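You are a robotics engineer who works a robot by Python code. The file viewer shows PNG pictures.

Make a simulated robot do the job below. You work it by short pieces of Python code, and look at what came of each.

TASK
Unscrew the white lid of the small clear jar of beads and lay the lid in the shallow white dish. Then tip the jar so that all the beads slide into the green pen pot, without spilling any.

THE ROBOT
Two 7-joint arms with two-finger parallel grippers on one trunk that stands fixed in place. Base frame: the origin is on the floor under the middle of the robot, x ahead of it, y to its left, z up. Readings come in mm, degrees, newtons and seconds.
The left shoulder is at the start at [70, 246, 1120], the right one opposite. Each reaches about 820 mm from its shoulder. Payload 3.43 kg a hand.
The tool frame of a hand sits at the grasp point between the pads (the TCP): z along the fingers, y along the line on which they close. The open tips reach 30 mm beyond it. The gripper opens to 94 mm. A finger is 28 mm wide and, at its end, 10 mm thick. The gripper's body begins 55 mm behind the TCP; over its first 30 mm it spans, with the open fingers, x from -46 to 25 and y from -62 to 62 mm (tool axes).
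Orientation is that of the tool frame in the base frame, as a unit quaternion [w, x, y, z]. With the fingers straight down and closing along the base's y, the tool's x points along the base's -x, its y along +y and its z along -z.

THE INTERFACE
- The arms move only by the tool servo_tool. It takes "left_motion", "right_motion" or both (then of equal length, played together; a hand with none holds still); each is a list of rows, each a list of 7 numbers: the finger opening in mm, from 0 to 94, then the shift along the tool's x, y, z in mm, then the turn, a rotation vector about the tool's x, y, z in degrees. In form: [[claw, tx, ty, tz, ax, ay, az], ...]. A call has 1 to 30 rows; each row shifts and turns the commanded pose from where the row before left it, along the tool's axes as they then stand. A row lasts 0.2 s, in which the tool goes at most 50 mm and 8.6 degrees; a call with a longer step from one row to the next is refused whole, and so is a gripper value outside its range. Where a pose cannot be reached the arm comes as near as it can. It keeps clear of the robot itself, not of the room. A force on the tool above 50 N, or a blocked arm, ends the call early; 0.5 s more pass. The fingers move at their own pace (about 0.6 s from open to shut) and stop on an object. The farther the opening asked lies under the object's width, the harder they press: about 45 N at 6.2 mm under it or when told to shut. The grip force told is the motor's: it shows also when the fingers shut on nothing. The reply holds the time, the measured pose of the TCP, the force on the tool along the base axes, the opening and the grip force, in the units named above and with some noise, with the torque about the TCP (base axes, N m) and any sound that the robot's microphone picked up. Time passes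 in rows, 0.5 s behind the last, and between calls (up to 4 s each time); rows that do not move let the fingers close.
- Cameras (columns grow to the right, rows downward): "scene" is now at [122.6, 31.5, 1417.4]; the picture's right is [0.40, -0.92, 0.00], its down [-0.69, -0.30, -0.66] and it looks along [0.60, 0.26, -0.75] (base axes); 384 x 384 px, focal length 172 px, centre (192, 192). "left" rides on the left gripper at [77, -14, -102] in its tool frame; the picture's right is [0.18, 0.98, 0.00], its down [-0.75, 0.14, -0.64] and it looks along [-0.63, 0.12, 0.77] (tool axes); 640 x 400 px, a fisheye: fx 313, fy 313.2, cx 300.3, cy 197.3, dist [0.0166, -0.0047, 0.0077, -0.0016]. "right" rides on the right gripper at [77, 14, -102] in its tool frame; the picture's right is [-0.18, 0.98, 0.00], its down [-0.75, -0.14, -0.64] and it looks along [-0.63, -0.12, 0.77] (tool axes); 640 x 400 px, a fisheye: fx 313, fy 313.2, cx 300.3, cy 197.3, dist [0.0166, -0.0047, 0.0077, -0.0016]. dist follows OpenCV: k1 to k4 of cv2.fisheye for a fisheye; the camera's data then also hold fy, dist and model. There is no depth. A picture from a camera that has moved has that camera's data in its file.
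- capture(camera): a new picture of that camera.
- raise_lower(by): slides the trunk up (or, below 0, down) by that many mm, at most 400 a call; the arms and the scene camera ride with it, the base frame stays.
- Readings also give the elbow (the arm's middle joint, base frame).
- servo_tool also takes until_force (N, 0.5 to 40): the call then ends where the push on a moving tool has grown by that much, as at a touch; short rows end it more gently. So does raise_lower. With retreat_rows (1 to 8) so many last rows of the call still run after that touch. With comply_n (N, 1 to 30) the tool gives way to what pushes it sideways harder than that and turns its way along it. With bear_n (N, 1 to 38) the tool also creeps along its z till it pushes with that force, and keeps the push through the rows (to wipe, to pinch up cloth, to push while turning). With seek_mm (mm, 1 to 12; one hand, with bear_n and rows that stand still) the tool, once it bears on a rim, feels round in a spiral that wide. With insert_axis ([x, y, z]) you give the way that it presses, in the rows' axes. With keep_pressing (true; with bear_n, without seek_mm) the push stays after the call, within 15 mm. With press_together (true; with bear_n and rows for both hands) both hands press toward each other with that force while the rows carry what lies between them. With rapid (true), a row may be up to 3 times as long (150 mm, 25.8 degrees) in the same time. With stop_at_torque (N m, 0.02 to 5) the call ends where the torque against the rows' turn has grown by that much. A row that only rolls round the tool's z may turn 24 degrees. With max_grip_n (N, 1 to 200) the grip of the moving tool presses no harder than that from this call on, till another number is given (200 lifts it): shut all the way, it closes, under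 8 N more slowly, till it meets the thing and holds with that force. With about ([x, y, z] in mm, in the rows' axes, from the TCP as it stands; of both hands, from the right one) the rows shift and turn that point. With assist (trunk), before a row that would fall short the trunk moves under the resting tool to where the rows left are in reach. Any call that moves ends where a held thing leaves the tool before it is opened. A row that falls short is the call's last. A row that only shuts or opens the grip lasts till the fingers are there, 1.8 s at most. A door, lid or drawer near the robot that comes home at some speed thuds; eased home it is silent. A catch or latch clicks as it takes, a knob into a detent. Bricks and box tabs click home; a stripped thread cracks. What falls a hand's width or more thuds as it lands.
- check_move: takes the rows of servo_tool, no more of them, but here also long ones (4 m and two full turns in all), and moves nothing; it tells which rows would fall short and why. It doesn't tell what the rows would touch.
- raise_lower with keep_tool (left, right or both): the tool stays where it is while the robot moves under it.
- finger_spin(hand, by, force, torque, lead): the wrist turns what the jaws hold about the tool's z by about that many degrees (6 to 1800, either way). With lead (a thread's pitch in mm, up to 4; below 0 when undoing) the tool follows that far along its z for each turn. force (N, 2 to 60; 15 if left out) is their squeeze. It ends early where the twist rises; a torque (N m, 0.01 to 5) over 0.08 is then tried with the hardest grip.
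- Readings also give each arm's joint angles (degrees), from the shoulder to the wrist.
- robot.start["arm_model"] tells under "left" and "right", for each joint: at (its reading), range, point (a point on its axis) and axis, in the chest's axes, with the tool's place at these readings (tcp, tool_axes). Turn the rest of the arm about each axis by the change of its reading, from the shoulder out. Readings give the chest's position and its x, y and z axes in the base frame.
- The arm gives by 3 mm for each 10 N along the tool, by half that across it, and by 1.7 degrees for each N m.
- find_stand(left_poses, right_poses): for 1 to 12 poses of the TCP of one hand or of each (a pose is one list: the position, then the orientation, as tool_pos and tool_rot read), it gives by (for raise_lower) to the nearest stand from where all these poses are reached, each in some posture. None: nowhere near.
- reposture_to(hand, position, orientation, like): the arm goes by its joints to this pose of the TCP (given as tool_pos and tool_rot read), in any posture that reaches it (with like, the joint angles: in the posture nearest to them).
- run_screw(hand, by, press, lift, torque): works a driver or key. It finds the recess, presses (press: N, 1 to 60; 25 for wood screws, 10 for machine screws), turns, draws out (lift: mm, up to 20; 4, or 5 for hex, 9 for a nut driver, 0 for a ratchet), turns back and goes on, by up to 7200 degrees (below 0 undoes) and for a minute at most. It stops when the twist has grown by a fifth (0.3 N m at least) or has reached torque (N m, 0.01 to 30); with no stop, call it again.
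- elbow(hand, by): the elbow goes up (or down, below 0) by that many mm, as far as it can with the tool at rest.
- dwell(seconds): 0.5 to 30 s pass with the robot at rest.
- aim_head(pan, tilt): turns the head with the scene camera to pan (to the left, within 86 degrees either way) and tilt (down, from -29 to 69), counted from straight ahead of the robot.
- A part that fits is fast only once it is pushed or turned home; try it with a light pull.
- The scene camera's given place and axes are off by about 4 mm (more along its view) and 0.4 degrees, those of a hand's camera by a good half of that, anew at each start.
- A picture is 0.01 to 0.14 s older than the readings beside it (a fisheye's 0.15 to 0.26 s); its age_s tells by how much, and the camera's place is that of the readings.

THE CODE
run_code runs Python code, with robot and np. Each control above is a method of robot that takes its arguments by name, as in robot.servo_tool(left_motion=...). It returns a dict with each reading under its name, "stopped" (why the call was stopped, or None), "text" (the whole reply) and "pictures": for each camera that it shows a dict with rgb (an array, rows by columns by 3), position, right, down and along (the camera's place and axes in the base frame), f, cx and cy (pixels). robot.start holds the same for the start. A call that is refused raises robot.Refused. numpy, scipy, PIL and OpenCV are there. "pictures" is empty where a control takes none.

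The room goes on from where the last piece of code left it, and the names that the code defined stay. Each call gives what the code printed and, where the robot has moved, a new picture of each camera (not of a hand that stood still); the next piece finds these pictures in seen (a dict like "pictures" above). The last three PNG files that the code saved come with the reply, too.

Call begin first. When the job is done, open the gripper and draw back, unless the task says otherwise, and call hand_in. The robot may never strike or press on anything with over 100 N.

Request:
begin()

```text
The code runs in /workdir/runs/start0.
time: 0.0
left_tool_pos: [501.8, 306.1, 1167.2]
left_tool_rot: [0.001, 0.001, 1.0, 0.0]
left_contact_force: [0.1, -0.5, 0.1]
left_moment: [0.01, 0.03, -0.01]
left_width: 94.0
left_grasp_force: 0.2
left_joint angles: [164.2, -6.0, -15.4, 86.8, 38.6, -95.0, 13.4]
left_elbow: [176.2, 224.8, 1391.5]
right_tool_pos: [412.3, -98.0, 1118.1]
right_tool_rot: [0.0, -0.001, 1.0, 0.001]
right_contact_force: [0.0, -0.3, 0.5]
right_moment: [0.0, -0.03, 0.0]
right_width: 94.1
right_grasp_force: 0.2
right_joint angles: [168.5, 11.8, 33.4, 107.7, 6.6, -82.8, 61.6]
right_elbow: [150.4, -290.6, 1393.4]
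trunk travel left (down, up): [-700.0, 140.0]
chest position: [-0.3, -1.5, 1119.3]
chest axes: [[1.0, -0.0002, -0.0001], [0.0002, 1.0, 0.0], [0.0001, 0.0, 1.0]]
head pan, tilt: [23.5, 48.8]
at 0 s; pictures: scene, right, left
```

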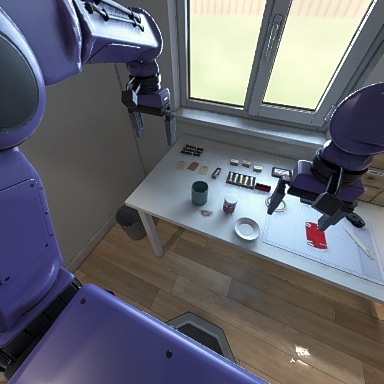

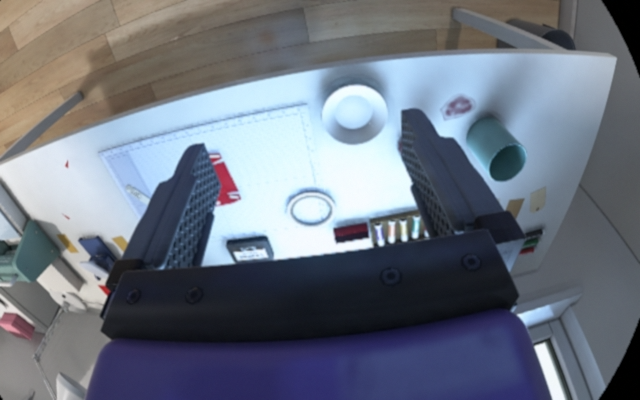

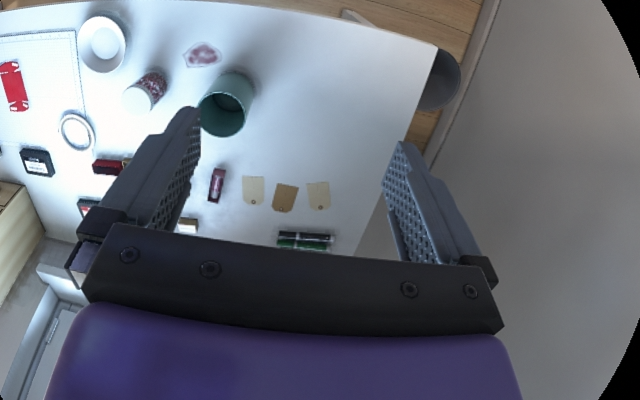

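```python
import numpy as np, cv2
from PIL import Image
from scipy.spatial.transform import Rotation as R
st=robot.start
print(st.keys())
for k,v in st['pictures'].items():
    print(k,{a:(b if a!='rgb' else b.shape) for a,b in v.items()})
print(st['arm_model'])
def crop(p,x0,y0,x1,y1,s,name):
    im=Image.fromarray(p['rgb'][y0:y1,x0:x1]).resize(((x1-x0)*s,(y1-y0)*s),Image.BICUBIC); im.save(name)
crop(st['pictures']['scene'],160,140,310,260,7,'a.png')
crop(st['pictures']['left'],60,0,280,160,5,'b.png')
```

```text
dict_keys(['stopped', 'text', 'time', 'left_tool_pos', 'left_tool_rot', 'left_contact_force', 'left_moment', 'left_width', 'left_grasp_force', 'left_joint angles', 'left_elbow', 'right_tool_pos', 'right_tool_rot', 'right_contact_force', 'right_moment', 'right_width', 'right_grasp_force', 'right_joint angles', 'right_elbow', 'trunk travel left (down, up)', 'chest position', 'chest axes', 'head pan, tilt', 'pictures', 'arm_model'])
scene {'position': array([ 122.6,   31.5, 1417.4]), 'right': array([ 0.3987, -0.9171,  0.    ]), 'down': array([-0.6897, -0.2999, -0.6591]), 'along': array([ 0.6044,  0.2628, -0.752 ]), 'f': 171.6, 'cx': 192.0, 'cy': 192.0, 'age_s': 0.027, 'rgb': (384, 384, 3)}
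right {'position': array([ 336.6,  -83.8, 1221. ]), 'right': array([0.1854, 0.9826, 0.0012]), 'down': array([ 0.7543, -0.1432,  0.6406]), 'along': array([ 0.6296, -0.1179, -0.7679]), 'f': 313.0, 'cx': 300.3, 'cy': 197.3, 'fy': 313.2, 'dist': array([ 0.0166, -0.0047,  0.0077, -0.0016]), 'model': 'fisheye', 'age_s': 0.235, 'rgb': (400, 640, 3)}
left {'position': array([ 424.8,  292.1, 1270.2]), 'right': array([-1.836e-01,  9.830e-01,  7.000e-04]), 'down': array([0.7533, 0.1403, 0.6426]), 'along': array([ 0.6315,  0.1185, -0.7662]), 'f': 313.0, 'cx': 300.3, 'cy': 197.3, 'fy': 313.2, 'dist': array([ 0.0166, -0.0047,  0.0077, -0.0016]), 'model': 'fisheye', 'age_s': 0.167, 'rgb': (400, 640, 3)}
{'left': {'at': [164.18, -6.0, -15.37, 86.8, 38.57, -95.03, 13.43], 'range': [[-66.0, 170.0], [-23.0, 147.0], [-147.0, 147.0], [2.0, 144.0], [-164.0, 164.0], [-164.0, 164.0], [-172.0, 172.0]], 'point': [[69.9, 177.0, 0.1], [69.9, 246.2, 0.1], [93.4, 237.2, 83.2], [176.1, 223.8, 270.1], [284.1, 247.8, 279.4], [499.9, 306.3, 237.9], [500.1, 306.3, 182.9]], 'axis': [[0.0, -1.0, 0.0], [-0.9622, 0.0, 0.2725], [-0.271, 0.1046, -0.9569], [-0.2275, 0.9589, 0.1692], [-0.949, -0.2573, 0.1822], [-0.2027, -0.8422, 0.4995], [-0.0022, -0.0002, 1.0]], 'slides': [False, False, False, False, False, False, False], 'tcp': [500.4, 306.4, 47.9], 'tool_axes': [[-1.0, 0.0006, -0.0022], [0.0006, 1.0, 0.0002], [0.0022, 0.0002, -1.0]]}, 'right': {'at': [168.55, 11.8, 33.41, 107.7, 6.65, -82.78, 61.62], 'range': [[-66.0, 170.0], [-23.0, 147.0], [-147.0, 147.0], [2.0, 144.0], [-164.0, 164.0], [-164.0, 164.0], [-172.0, 172.0]], 'point': [[69.9, -177.1, 0.1], [69.9, -246.3, 0.1], [86.7, -264.1, 83.4], [151.0, -289.6, 276.2], [243.5, -228.9, 266.0], [412.2, -97.9, 187.6], [412.2, -97.9, 132.6]], 'axis': [[0.0, -1.0,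 0.0], [0.9801, 0.0, -0.1984], [0.1942, -0.2046, 0.9594], [-0.5058, 0.8171, 0.2766], [0.7416, 0.5757, -0.3444], [0.7618, -0.4118, -0.5001], [0.0001, -0.0001, -1.0]], 'slides': [False, False, False, False, False, False, False], 'tcp': [412.2, -98.0, -2.4], 'tool_axes': [[-1.0, 0.0002, -0.0001], [0.0002, 1.0, -0.0001], [0.0001, -0.0001, -1.0]]}}
at 0 s; pictures: a.png, b.png
```

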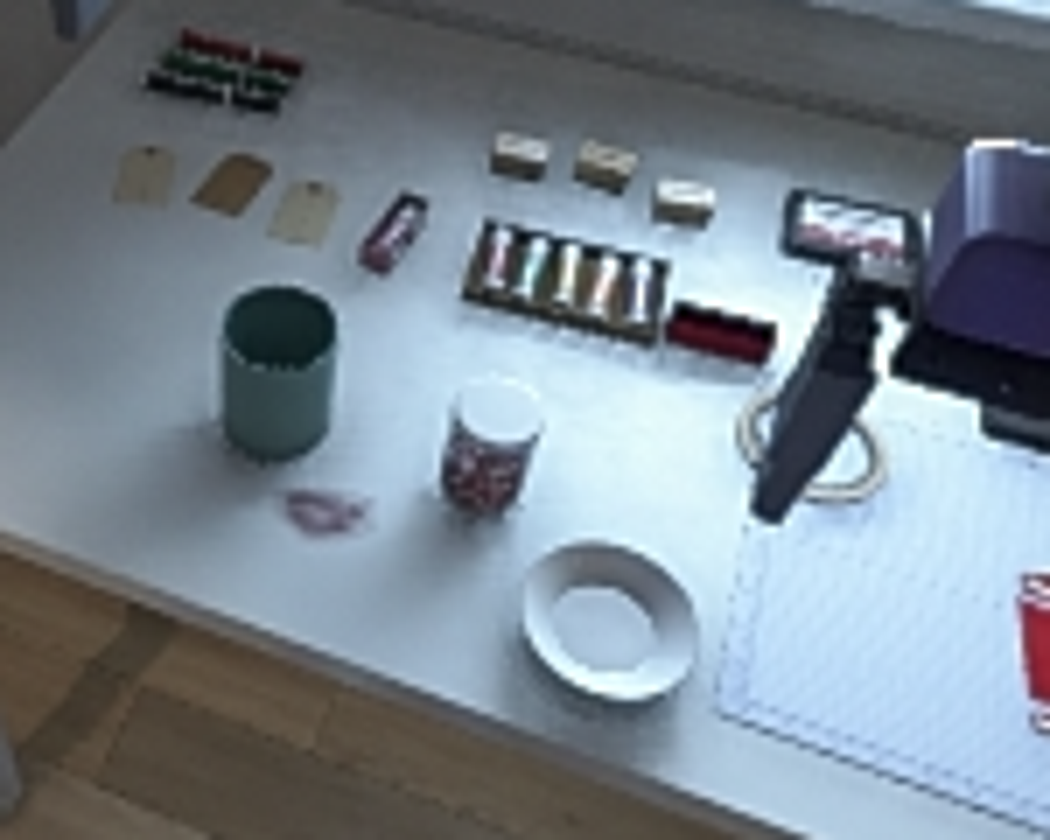

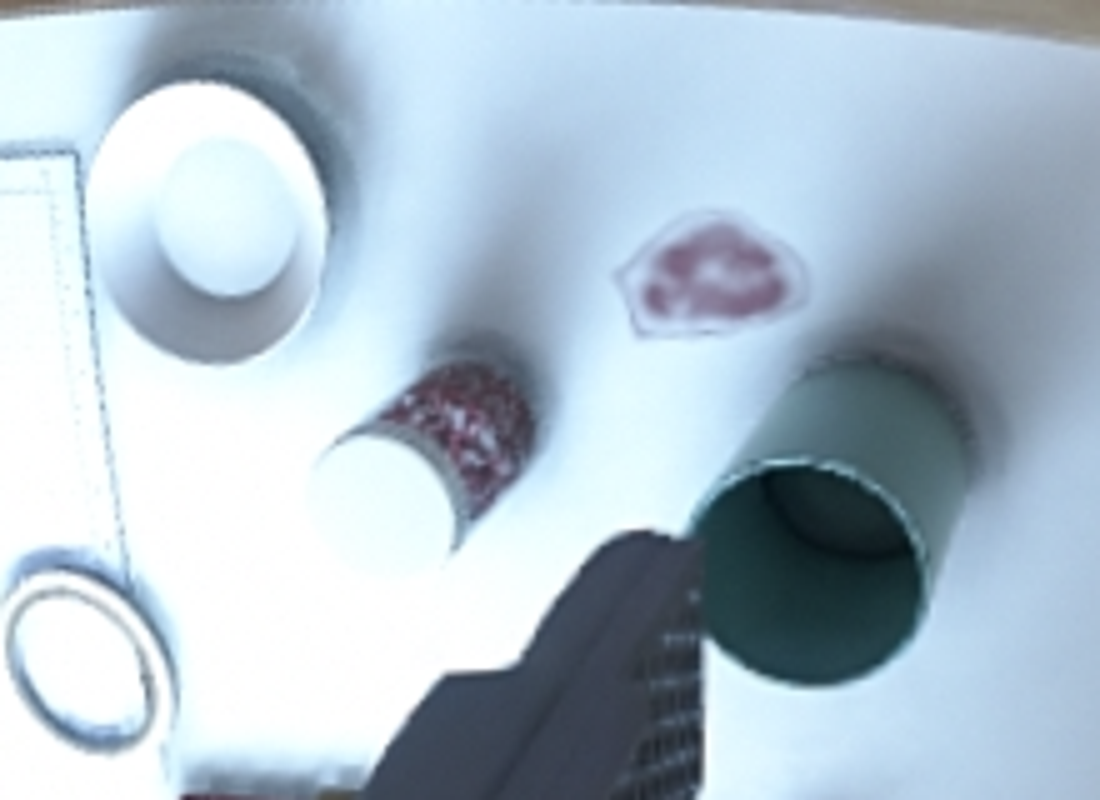

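```python
def ray(p,u,v):
    if p.get('model')=='fisheye':
        K=np.array([[p['f'],0,p['cx']],[0,p['fy'],p['cy']],[0,0,1.]])
        xd=(u-p['cx'])/p['f']; yd=(v-p['cy'])/p['fy']; td=np.hypot(xd,yd); t=td; k=p['dist']
        for _ in range(20):
            t=td/(1+k[0]*t**2+k[1]*t**4+k[2]*t**6+k[3]*t**8)
        s=np.sin(t)/max(td,1e-9); d=np.array([xd*s,yd*s,np.cos(t)])
    else:
        d=np.array([(u-p['cx'])/p['f'],(v-p['cy'])/p['f'],1.])
    w=d[0]*p['right']+d[1]*p['down']+d[2]*p['along']
    return np.array(p['position'],float),w/np.linalg.norm(w)
def proj(p,X):
    X=np.atleast_2d(np.array(X,float))-p['position']
    x=X@p['right'];y=X@p['down'];z=X@p['along']
    if p.get('model')=='fisheye':
        r=np.hypot(x,y);t=np.arctan2(r,z);k=p['dist']
        td=t*(1+k[0]*t**2+k[1]*t**4+k[2]*t**6+k[3]*t**8)
        return np.c_[p['cx']+p['f']*td*x/r,p['cy']+p['fy']*td*y/r]
    return np.c_[p['cx']+p['f']*x/z,p['cy']+p['f']*y/z]
def tri(rs):
    A=np.zeros((3,3));b=np.zeros(3)
    for o,d in rs:
        M=np.eye(3)-np.outer(d,d);A+=M;b+=M@o
    X=np.linalg.solve(A,b)
    return X,[round(float(np.linalg.norm((np.eye(3)-np.outer(d,d))@(X-o))),1) for o,d in rs]
def onz(p,u,v,z):
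    o,d=ray(p,u,v);return o+d*(z-o[2])/d[2]
np.set_printoptions(precision=1,suppress=True)
S=st['pictures']['scene'];L=st['pictures']['left'];Rr=st['pictures']['right']
sc=lambda a,b:ray(S,160+a/7-.5,140+b/7-.5)
lc=lambda a,b:ray(L,60+a/5-.5,b/5-.5)
print('lid',tri([sc(498,408),lc(383,505)]))
print('pot',tri([sc(280,327),lc(808,573),ray(Rr,508,162)]))
print('dishbottom',tri([sc(603,627),lc(228,217),ray(Rr,354,112)]))
print('dishrim',tri([sc(609,620),lc(208,222),ray(Rr,354,114)]))
print('stain',tri([sc(325,513),lc(715,275),ray(Rr,458,106)]))
print('ring',tri([sc(810,447),lc(85,660),ray(Rr,311,208)]))
print('tag',tri([sc(233,183),ray(L,285,197),ray(Rr,514,208)]))
```

```text
lid (array([633.1,  65.4, 831.6]), [2.4, 2.4])
pot (array([635.5, 212.8, 842.1]), [4.3, 3.3, 1.1])
dishbottom (array([559.2, -36.1, 750.4]), [3.6, 3.1, 0.8])
dishrim (array([557.8, -37.5, 761.9]), [3.5, 3.4, 0.3])
stain (array([573.9, 152.9, 744. ]), [3.5, 2.9, 0.6])
ring (array([ 756.7, -139.8,  748.9]), [2.2, 2.7, 1.1])
tag (array([853.6, 341.5, 750.8]), [2.5, 4.0, 2.4])
at 0 s; pictures: none, as the robot has not moved
```

```python
last=dict(st)
def q2R(q): return R.from_quat([q[1],q[2],q[3],q[0]])
def R2q(r):
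    q=r.as_quat(); return [float(q[3]),float(q[0]),float(q[1]),float(q[2])]
def upd(r):
    for k,v in r.items():
        if k!='pictures': last[k]=v
    return r
def pose(h): return np.array(last[h+'_tool_pos'],float),q2R(last[h+'_tool_rot'])
def rows_to(p0,r0,p1,r1,claw,step=30,ang=6,n=None):
    p1=np.array(p1,float)
    dv=(r0.inv()*r1).as_rotvec()
    if n is None: n=max(1,int(np.ceil(np.linalg.norm(p1-p0)/step)),int(np.ceil(np.degrees(np.linalg.norm(dv))/ang)))
    rows=[];r=r0
    for i in range(n):
        t=r.inv().apply((p1-p0)/n)
        rows.append([float(claw)]+[float(x) for x in t]+[float(x) for x in np.degrees(dv/n)])
        r=r*R.from_rotvec(dv/n)
    return rows
grip={'left':94,'right':94}
def show(r,h):
    p,ro=pose(h)
    m=ro.as_matrix()
    print(h,'t',last['time'],'pos',p,'z',np.round(m[:,2],3).tolist(),'x',np.round(m[:,0],3).tolist(),'F',last[h+'_contact_force'],'M',np.round(last[h+'_moment'],2).tolist(),'w',last[h+'_width'],'g',last[h+'_grasp_force'],'stop',r.get('stopped'))
def servo(h,rows,**kw):
    r=upd(robot.servo_tool(**{h+'_motion':rows},**kw)); grip[h]=rows[-1][0]; return r
def move(h,p1,r1=None,claw=None,step=30,ang=6,quiet=False,**kw):
    p0,r0=pose(h)
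    if r1 is None: r1=r0
    if claw is None: claw=grip[h]
    rows=rows_to(p0,r0,p1,r1,claw,step,ang)
    for i in range(0,len(rows),30):
        r=servo(h,rows[i:i+30],**kw)
        if r['stopped']: break
    if not quiet: show(r,h)
    return r
def check(h,p1,r1):
    p0,r0=pose(h)
    rows=rows_to(p0,r0,p1,r1,grip[h],n=10)
    return robot.check_move(**{h+'_motion':rows})['text']
DOWN=R.from_matrix(np.array([[-1,0,0],[0,1,0],[0,0,-1.]]))
def ori(yaw,pitch,roll=0):
    # pitch: degrees the fingers point below horizontal; yaw: heading of the fingers; camera on top at pitch 0
    base=R.from_matrix(np.array([[0,0,1],[0,-1,0],[1,0,0.]]))
    return R.from_euler('z',yaw,degrees=True)*R.from_euler('y',pitch,degrees=True)*base*R.from_euler('z',roll,degrees=True)
print(ori(0,90).as_matrix(), ori(0,0).as_matrix())
print(onz(S,130,203,748),onz(S,383,300,748),onz(L,436,46,748))
```

```text
[[ 1.  0.  0.]
 [ 0. -1.  0.]
 [ 0.  0. -1.]] [[ 0.  0.  1.]
 [ 0. -1.  0.]
 [ 1.  0.  0.]]
[473.3 516.1 748. ] [ 474.9 -511.6  748. ] [479.4 539.7 748. ]
at 0 s; pictures: none, as the robot has not moved
```

```python
from scipy.optimize import least_squares
AM=st['arm_model']
def fk(h,q,chest=None,full=False):
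    m=AM[h]; Rt=np.eye(3); t=np.zeros(3); pts=[]
    for i in range(7):
        a=np.array(m['axis'][i]);a=a/np.linalg.norm(a);p=np.array(m['point'][i])
        pts.append(Rt@p+t)
        Ri=R.from_rotvec(a*np.radians(q[i]-m['at'][i])).as_matrix()
        t=Rt@(p-Ri@p)+t; Rt=Rt@Ri
    c=np.array(last['chest position'] if chest is None else chest)
    P=Rt@np.array(m['tcp'])+t+c; M=Rt@np.array(m['tool_axes']).T
    if full: return P,R.from_matrix(M),np.array(pts)+c
    return P,R.from_matrix(M)
def ik(h,p,r,q0,chest=None,w=0.02):
    rg=np.array(AM[h]['range']); q0=np.clip(q0,rg[:,0]+1,rg[:,1]-1)
    def f(q):
        P,M=fk(h,q,chest)
        return np.r_[P-p,np.degrees((M.inv()*r).as_rotvec())*3,w*(q-q0)]
    s=least_squares(f,q0,bounds=(rg[:,0],rg[:,1]))
    return s.x,np.linalg.norm(s.fun[:6])
def iks(h,p,r,chest=None,n=25):
    rg=np.array(AM[h]['range']); rs=np.random.RandomState(0); out=[]
    for i in range(n):
        q,e=ik(h,np.array(p,float),r,rs.uniform(rg[:,0],rg[:,1]),chest,w=0.003)
        if e<1: out.append((np.min(np.minimum(q-rg[:,0],rg[:,1]-q)),q))
    out.sort(key=lambda a:-a[0]); return out
for m,q in iks('left',[633,65,790],ori(-25,10))[:14]:
    print(round(m),q,fk('left',q,full=True)[2][3])
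print(check('left',[500,130,900],ori(-25,10)))
```

```text
57 [ 54.   34.1  88.7  84.4 -57.4  38.4 107.6] [276.6 382.3 968.1]
57 [ 57.1  33.9  84.3  84.4 -57.4  40.4 109.9] [283.7 381.7 977.7]
47 [ 78.7  26.6  53.6  84.4 -54.3  54.7 125.2] [ 330.3  353.2 1049.3]
24 [ 40.9  32.6 106.7  84.4 139.6 -30.  -68. ] [245.9 376.7 929.2]
22 [ 51.1  34.   92.6  84.4 141.5 -36.6 -55.7] [270.2 382.3 959.6]
22 [ 29.5  28.  123.1  84.4 141.6 -22.  -87.4] [215.5 358.7 894.9]
22 [ 52.9  34.1  90.2  84.4 142.  -37.7 -53.8] [274.2 382.4 964.9]
20 [ 58.6  33.8  82.4  84.4 144.  -41.3 -47.7] [286.9 381.2 982.2]
20 [ 59.2  33.7  81.5  84.4 144.3 -41.7 -47.1] [288.3 380.9 984.1]
16 [ 67.2  32.   70.4  84.4 147.8 -46.8 -38.8] [ 305.6  374.5 1009.4]
15 [ 70.2  31.   66.1  84.4 149.4 -48.8 -35.6] [ 312.2  370.6 1019.4]
7 [ 81.3  24.8  49.4  84.4 156.8 -56.7 -22.4] [ 335.9  345.6 1059.4]
0 [  99.5  -23.    -6.4   84.4 -163.2  -78.3   33.6] [ 338.6  134.7 1134.5]
0 [ 88.8  17.4  36.8  84.4 164.  -63.  -11.2] [ 350.6  314.2 1089.6]
every row is in reach
at 0 s; pictures: scene
```

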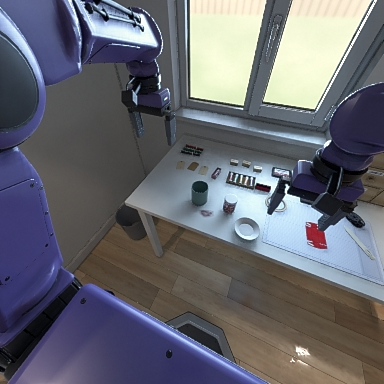

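```python
r=move('left',[545,135,950],DOWN,step=40)
print(last['left_joint angles'],last['chest position'])
```

```text
left t 2.1 pos [544.  137.  952.1] z [0.002, -0.0, -1.0] x [-1.0, 0.002, -0.002] F [-0.1, 0.3, -0.5] M [-0.01, 0.0, 0.01] w 94.0 g 0.0 stop None
[142.4, -11.7, 7.2, 89.5, 22.2, -60.4, 25.4] [-0.6, -1.3, 1119.5]
at 2 s; pictures: scene, left
```

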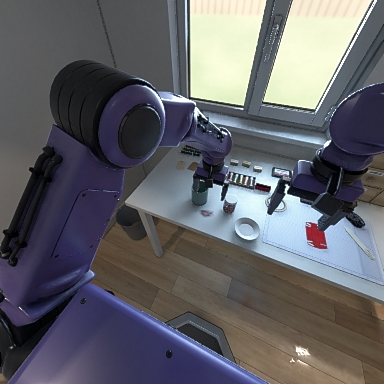

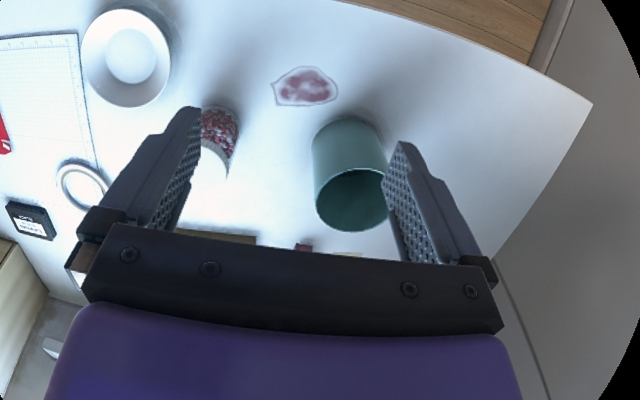

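```python
views=[L,seen['left']]
r=move('left',[570,75,920],DOWN,step=40)
print(last['left_joint angles'],last['chest position'])
```

```text
left t 3.2 pos [570.1  75.6 916.4] z [0.0, 0.0, -1.0] x [-1.0, 0.002, 0.0] F [-0.4, 0.4, -0.7] M [-0.03, -0.03, -0.01] w 94.0 g 0.0 stop None
[131.0, -13.1, 13.9, 75.9, 14.3, -63.1, 37.5] [-0.0, -0.3, 1119.6]
at 3 s; pictures: scene, left
```

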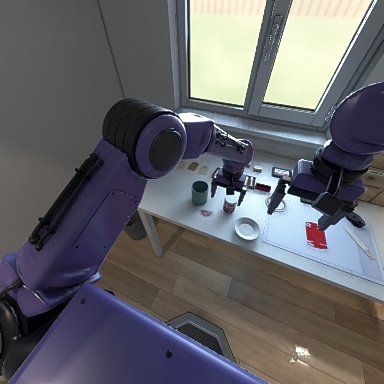

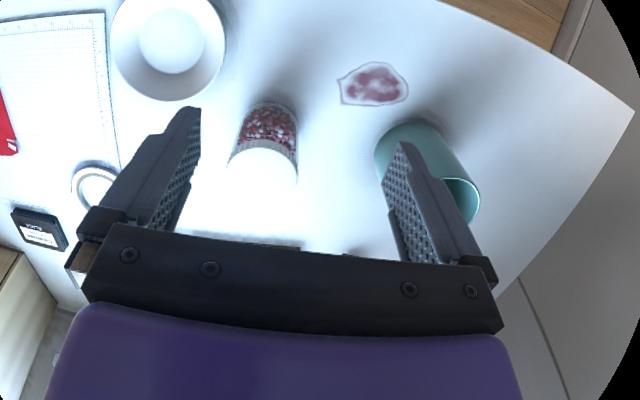

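```python
views.append(seen['left'])
def circ(c,r,z,n=72):
    a=np.linspace(0,2*np.pi,n); return np.c_[c[0]+r*np.cos(a),c[1]+r*np.sin(a),np.full(n,z)]
def overlay(p,curves,box,s,name,gamma=1.0):
    x0,y0,x1,y1=box
    im=p['rgb'][y0:y1,x0:x1].astype(float)/255
    im=(255*im**gamma).astype(np.uint8)
    im=cv2.resize(im,None,fx=s,fy=s,interpolation=cv2.INTER_CUBIC)
    cols=[(255,255,0),(0,255,0),(255,0,255),(0,160,255),(255,128,0),(255,0,0)]
    for i,c in enumerate(curves):
        uv=(proj(p,c)-[x0,y0]+.5)*s
        for a in uv: cv2.circle(im,(int(round(a[0])),int(round(a[1]))),1,cols[i%6],-1)
    Image.fromarray(im).save(name)
overlay(views[2],[circ((633,65),27,832),circ((633,65),27,748)],(190,80,340,230),6,'a.png',2.0)
overlay(views[1],[circ((635,213),38,842),circ((635,213),38,748)],(280,100,430,250),6,'b.png',0.8)
```

```text
at 3 s; pictures: a.png, b.png
```

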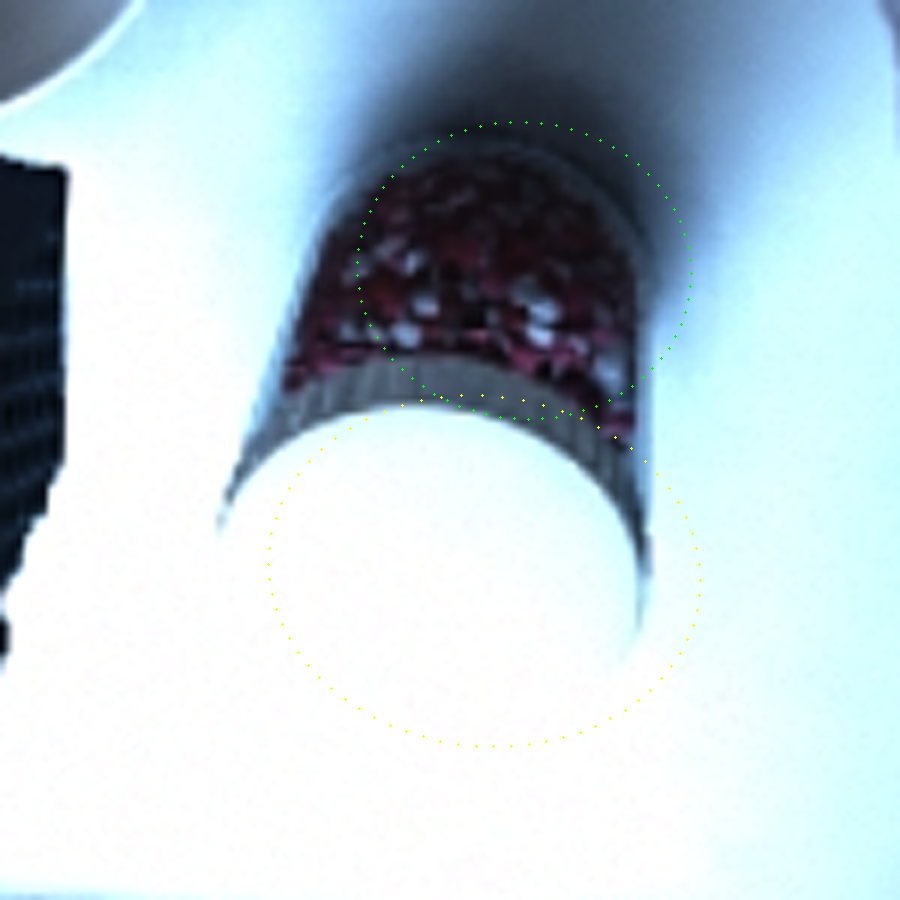

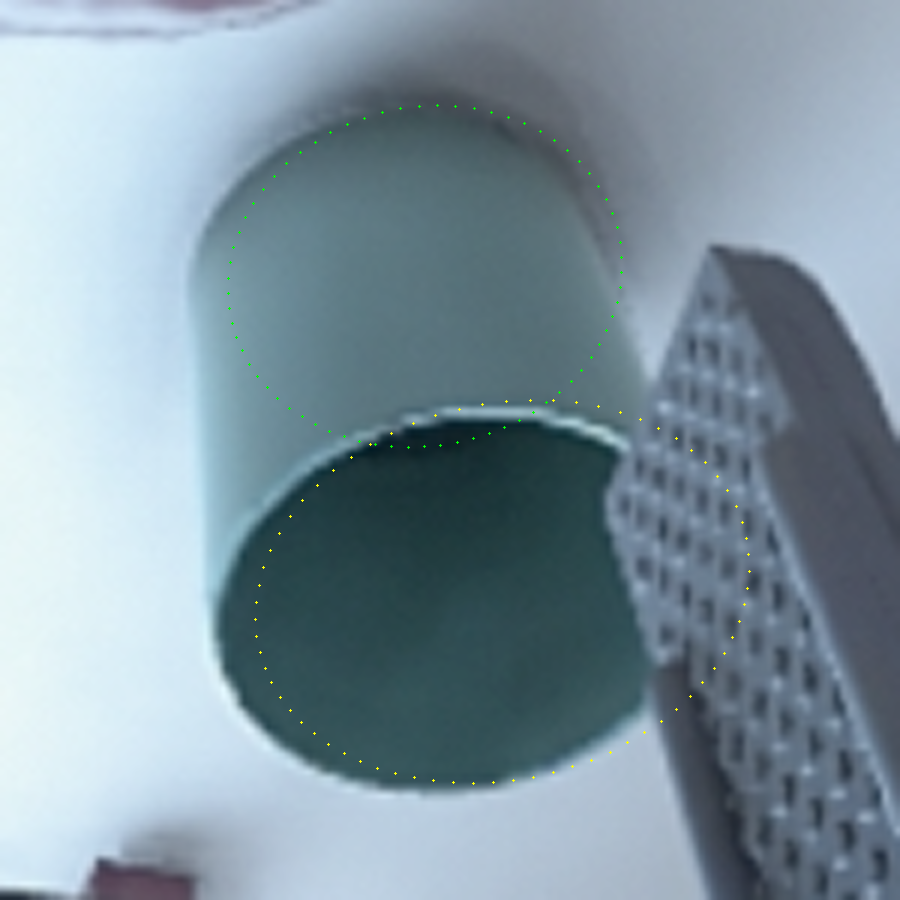

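```python
qA=np.array([54,34,88,84,-57,38,107.]);qB=np.array([51,34,92,84,141,-37,-55.])
for nm,q0,seq in [('A',qA,[([500,130,900],ori(-28,10)),([634,59,793],ori(-28,10)),([535,75,793],ori(-35,10)),([640,260,890],ori(0,10)),([640,260,890],ori(0,10,70)),([640,250,900],ori(0,10,135))]),
                  ('B',qB,[([500,130,900],ori(-28,10)),([634,59,793],ori(-28,10)),([535,75,793],ori(-35,10)),([630,150,890],ori(-15,10)),([630,150,890],ori(-15,10,-70)),([630,160,900],ori(-15,10,-135))])]:
    q=q0
    for p,r_ in seq:
        q,e=ik('left',np.array(p,float),r_,q); print(nm,p,q,round(e,1),fk('left',q,full=True)[2][3])
q=np.array(last['right_joint angles'])
for yaw in [-90,-45,0,45,90,135]:
    q1,e=ik('right',np.array([535,75,850.]),R.from_euler('z',yaw,degrees=True)*DOWN,q);print(yaw,q1,round(e,1),fk('right',q1,full=True)[2][3])
```

```text
A [500, 130, 900] [ 58.5  66.6  86.1 128.9 -47.8  45.2  92.5] 0.0 [ 190.2  499.8 1043.8]
A [634, 59, 793] [ 54.3  33.9  89.   83.7 -58.8  34.5 110.5] 0.0 [278.2 382.9 969.7]
A [535, 75, 793] [ 49.6  48.1  86.6 103.8 -67.5  36.6 110.9] 0.0 [232.8 441.5 978.7]
A [640, 260, 890] [ 61.7  58.8  91.3 104.4 -38.3  55.9  90.7] 0.0 [ 224.7  478.1 1037.3]
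A [640, 260, 890] [ 74.7  58.   75.8 104.4 -38.4  58.7  27.1] 0.0 [ 239.4  476.2 1065.8]
A [640, 250, 900] [ 89.3  54.2  59.6 105.6 -36.3  63.1 -32.6] 0.0 [ 259.6  465.8 1102.4]
B [500, 130, 900] [ 54.5  66.7  90.4 128.9 155.9 -44.2 -66.1] 0.0 [ 185.5  499.9 1037.4]
B [634, 59, 793] [ 52.8  33.9  91.1  83.7 138.4 -33.5 -53.5] 0.0 [274.9 383.  965.2]
B [535, 75, 793] [ 48.2  48.1  88.3 103.8 131.  -35.8 -51.3] 0.0 [229.8 441.7 975.5]
B [630, 150, 890] [ 56.5  50.5  96.6 104.2 164.  -45.8 -67.6] 3.8 [ 244.1  450.7 1008.4]
B [630, 150, 890] [ 55.4  50.4  97.8 104.1 164.  -45.5   1.5] 3.8 [ 242.6  450.4 1005.6]
B [630, 160, 900] [ 62.8  52.9  90.3 105.4 164.  -46.   71.8] 5.2 [ 246.4  458.8 1029.2]
-90 [114.8 -23.   28.3  59.8  -2.5 -65.3 151.8] 0.0 [ 317.8 -120.6 1205.5]
-45 [114.8 -23.   28.3  59.7  -2.5 -65.3 106.8] 0.0 [ 317.8 -120.6 1205.4]
0 [114.8 -23.   28.3  59.7  -2.5 -65.3  61.8] 0.0 [ 317.8 -120.6 1205.4]
45 [112.  -18.8  35.3  59.8 -12.7 -67.6  22.3] 0.0 [ 328.1 -137.4 1197.8]
90 [108.7 -14.8  42.4  59.8 -22.2 -70.8 -17.6] 0.0 [ 337.2 -153.4 1187. ]
135 [105.4 -11.7  48.8  59.8 -30.  -74.3 -58.3] 0.0 [ 344.1 -166.3 1175. ]
at 3 s; pictures: none, as the robot has not moved
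```

```python
print(onz(S,75,267,0),onz(S,110,227,0))
r=move('left',[500,230,1020],DOWN,step=40)
qt,e=ik('left',np.array([540,200,980.]),ori(-28,15),qA);print(qt,e)
q0=np.array(last['left_joint angles'])
for s in np.linspace(0,1,11):
    P,M,pts=fk('left',q0+(qt-q0)*s,full=True); print(round(s,1),P,np.round(M.as_matrix()[:,2],2).tolist(),pts[3],pts[5])
```

```text
[ 165.  1063.2    0. ] [ 559.5 1054.7    0. ]
left t 4.8 pos [ 499.5  226.3 1021.8] z [0.002, 0.0, -1.0] x [-1.0, -0.008, -0.002] F [0.4, -0.3, 1.2] M [0.03, 0.0, 0.02] w 94.0 g 0.0 stop None
[ 78.7  78.9  84.8 129.4  -7.2  27.2  76.6] 0.04382965212390902
0.0 [ 499.2  227.3 1021.1] [0.0, -0.0, -1.0] [ 208.4  264.7 1375. ] [ 499.   227.4 1211.1]
0.1 [488.  169.7 966.9] [-0.04, -0.21, -0.98] [ 239.5  298.2 1350.5] [ 495.6  209.2 1152.5]
0.2 [472.3 114.8 934.7] [-0.06, -0.41, -0.91] [ 263.8  331.1 1319.8] [ 484.   192.6 1107.6]
0.3 [459.3  68.3 922.7] [-0.05, -0.59, -0.81] [ 279.8  363.2 1284.5] [ 468.8  180.4 1075.8]
0.4 [454.4  35.1 926.2] [0.01, -0.74, -0.68] [ 286.6  393.9 1247. ] [ 453.4  174.7 1055. ]
0.5 [459.6  18.6 939. ] [0.11, -0.83, -0.54] [ 283.8  422.8 1209.5] [ 439.5  176.7 1042.5]
0.6 [474.2  21.2 954.7] [0.25, -0.87, -0.42] [ 271.6  449.6 1174.4] [ 427.5  186.8 1035.3]
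0.7 [494.5  42.9 968.3] [0.41, -0.85, -0.33] [ 250.8  473.6 1144. ] [ 416.7  204.4 1031.3]
0.8 [515.6  82.4 976.9] [0.58, -0.77, -0.27] [ 222.8  494.5 1120.5] [ 405.6  228.3 1029. ]
0.9 [532.2 136.3 980.2] [0.73, -0.63, -0.25] [ 189.4  511.8 1105.4] [ 393.   256.4 1028.1]
1.0 [540. 200. 980.] [0.85, -0.45, -0.26] [ 152.9  524.9 1100.1] [ 378.   286.1 1029.1]
at 5 s; pictures: scene, left
```

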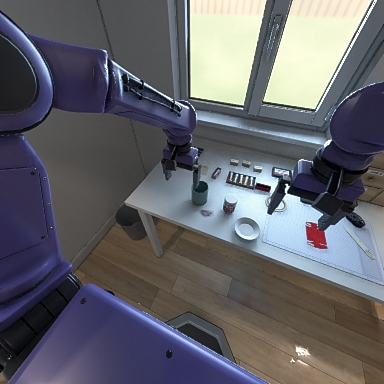

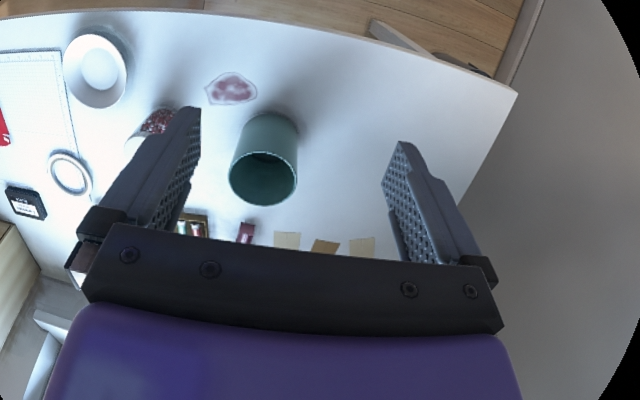

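```python
views.append(seen['left'])
r=move('right',[430,-220,1080],DOWN,step=40)
r=upd(robot.reposture_to(hand='left',position=[540,200,980],orientation=R2q(ori(-28,15)),like=[float(x) for x in qt]))
show(r,'left');print(last['left_joint angles'],last['chest position'])
```

```text
right t 6.2 pos [ 429.8 -220.9 1080.5] z [-0.0, 0.004, -1.0] x [-1.0, -0.002, -0.0] F [-0.9, 0.2, 0.2] M [0.0, 0.01, 0.0] w 94.1 g 0.1 stop None
left t 9.1 pos [539.6 201.  980.6] z [0.852, -0.456, -0.257] x [0.227, -0.119, 0.966] F [-0.4, -0.5, -0.5] M [-0.02, 0.0, 0.01] w 94.0 g 0.1 stop None
[84.9, 78.8, 78.2, 129.3, -9.2, 26.8, 79.8] [0.5, 0.2, 1119.1]
at 9 s; pictures: scene, right, left
```

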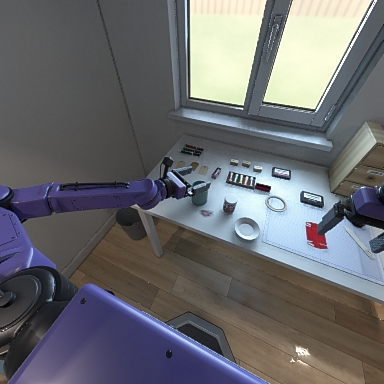

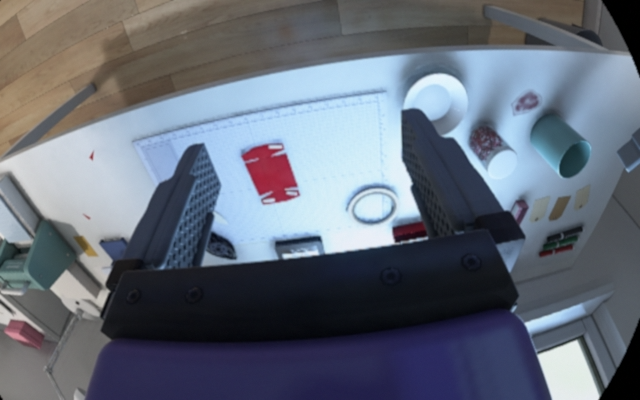

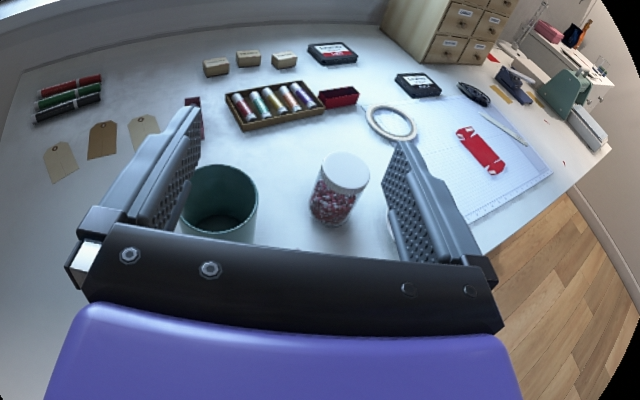

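```python
views.append(seen['left'])
r=move('left',[532,113,850],ori(-28,12),step=35)
print(last['left_joint angles'],last['chest position'])
Rv=R.from_euler('z',85,degrees=True)*R.from_euler('y',-25,degrees=True)*DOWN
print(check('right',[520,-130,900],Rv))
r=move('right',[520,-130,900],Rv,step=35,ang=8)
print(last['right_joint angles'],last['chest position'])
```

```text
left t 10.8 pos [531.7 112.  847.4] z [0.865, -0.458, -0.205] x [0.18, -0.098, 0.979] F [-0.2, 0.2, 0.2] M [0.0, 0.05, 0.02] w 94.0 g 0.1 stop None
[58.5, 56.7, 82.8, 116.5, -50.9, 44.7, 96.7] [0.3, 0.3, 1119.4]
every row is in reach
right t 13.7 pos [ 519.9 -129.   899.9] z [0.041, 0.416, -0.909] x [-0.081, -0.905, -0.418] F [0.0, -0.4, 1.1] M [0.0, 0.0, 0.0] w 94.1 g 0.1 stop None
[107.8, 45.5, 60.2, 100.5, -46.6, -60.7, -26.8] [0.6, 1.0, 1120.3]
at 14 s; pictures: scene, right, left
```

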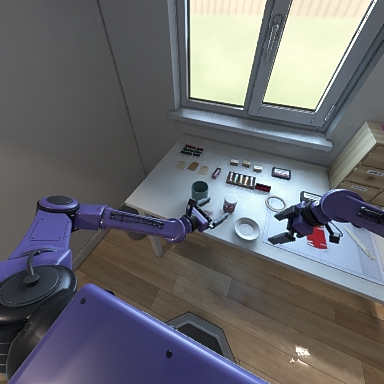

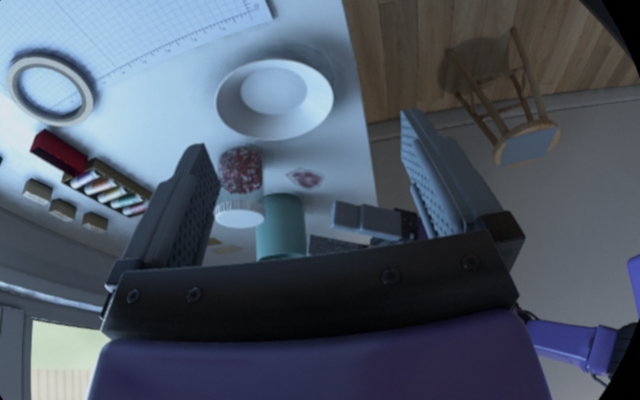

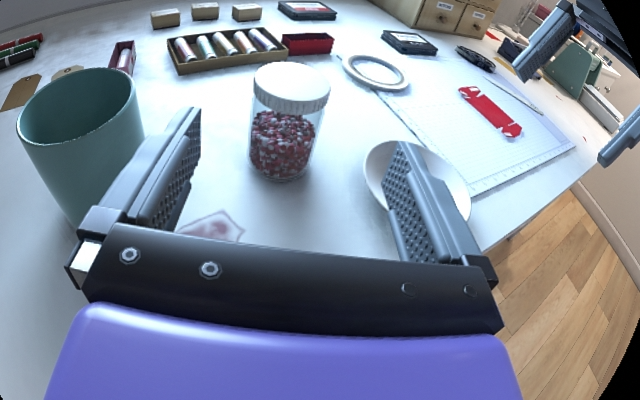

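```python
views.append(seen['left']); rv=[Rr,seen['right']]
J=(634,59)
cur=[circ(J,27,832),circ(J,27,748),circ(J,27,819)]
overlay(views[-1],cur,(220,50,360,190),7,'a.png',1.0)
overlay(rv[-1],cur+[circ((636,207),39,842)],(190,130,330,270),7,'b.png',0.8)
overlay(views[-2],cur,(280,130,400,250),8,'c.png',1.0)
```

```text
at 14 s; pictures: a.png, b.png, c.png
```

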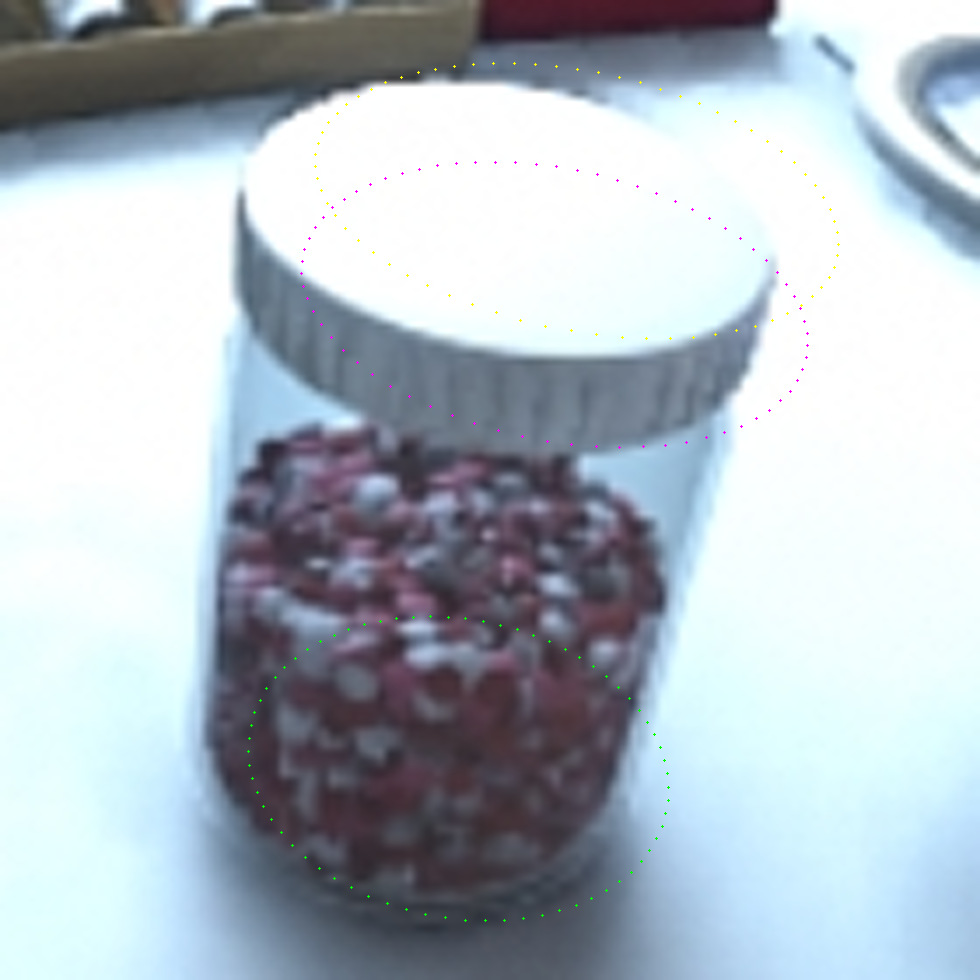

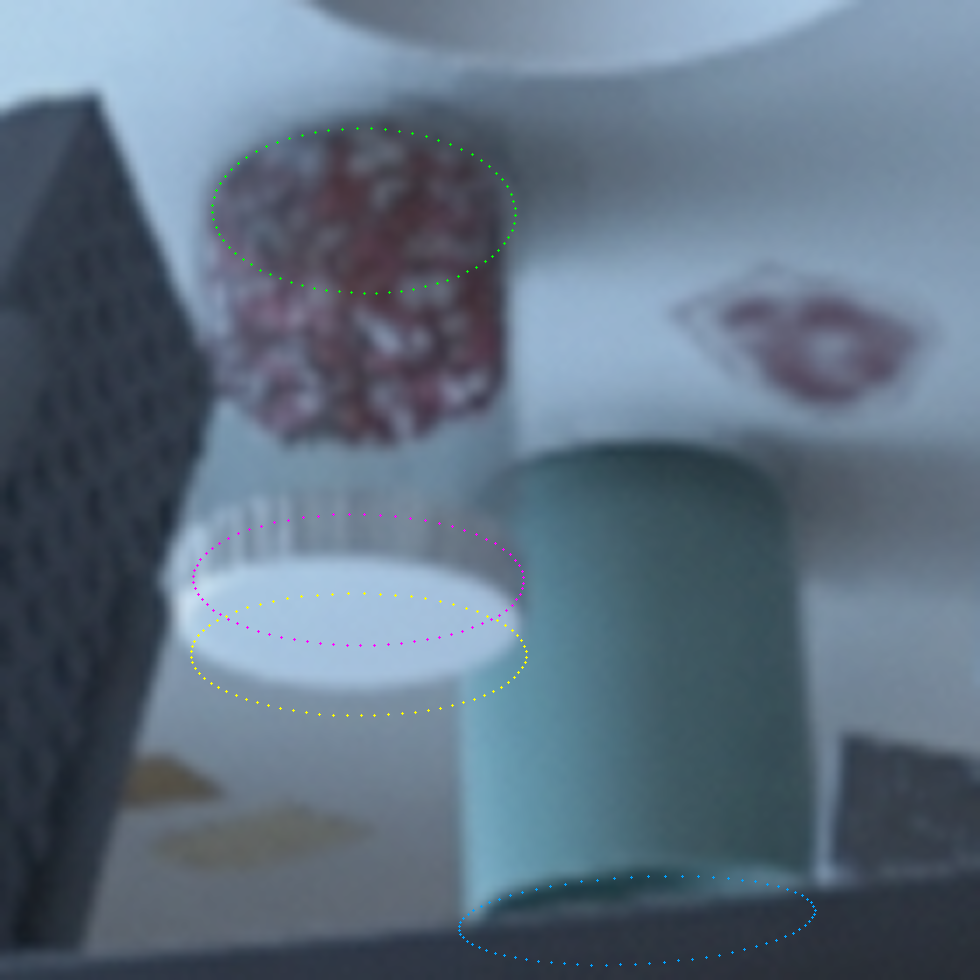

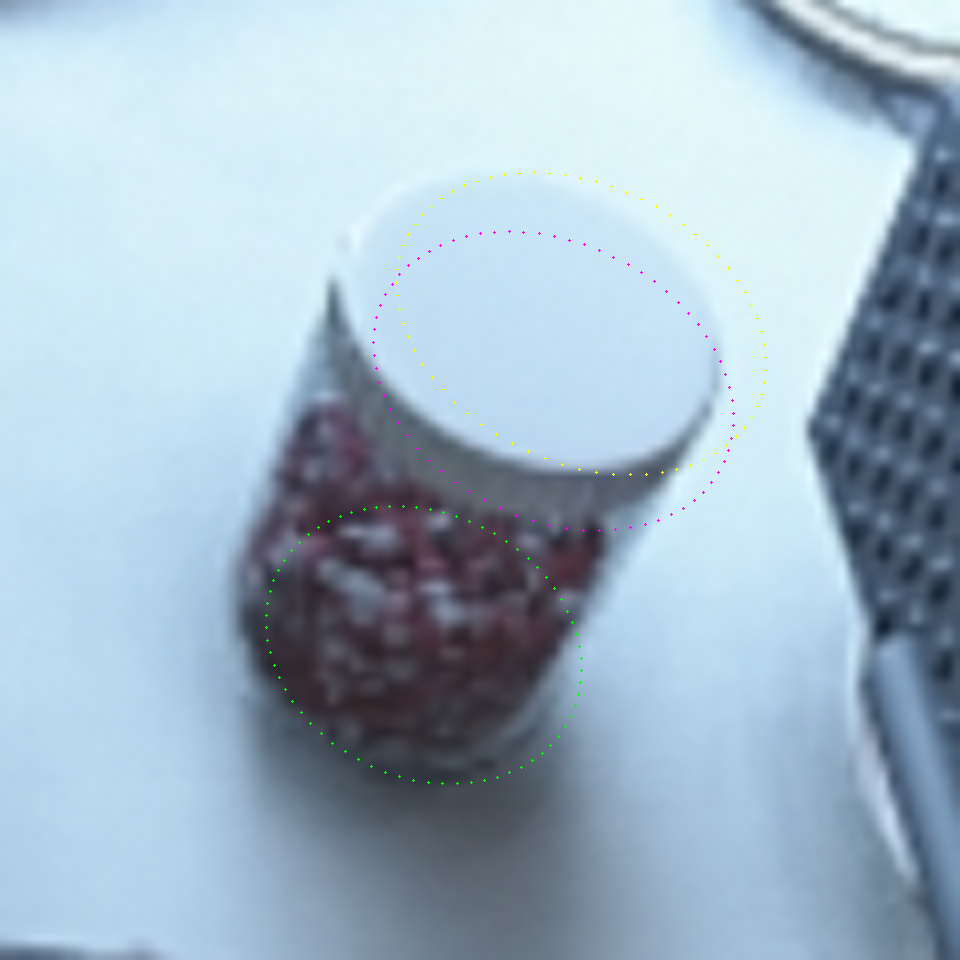

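```python
crop(views[-1],0,55,160,175,6,'a.png')
crop(views[3],210,100,320,220,8,'b.png')
crop(rv[-1],200,45,350,155,6,'c.png')
```

```text
at 14 s; pictures: a.png, b.png, c.png
```

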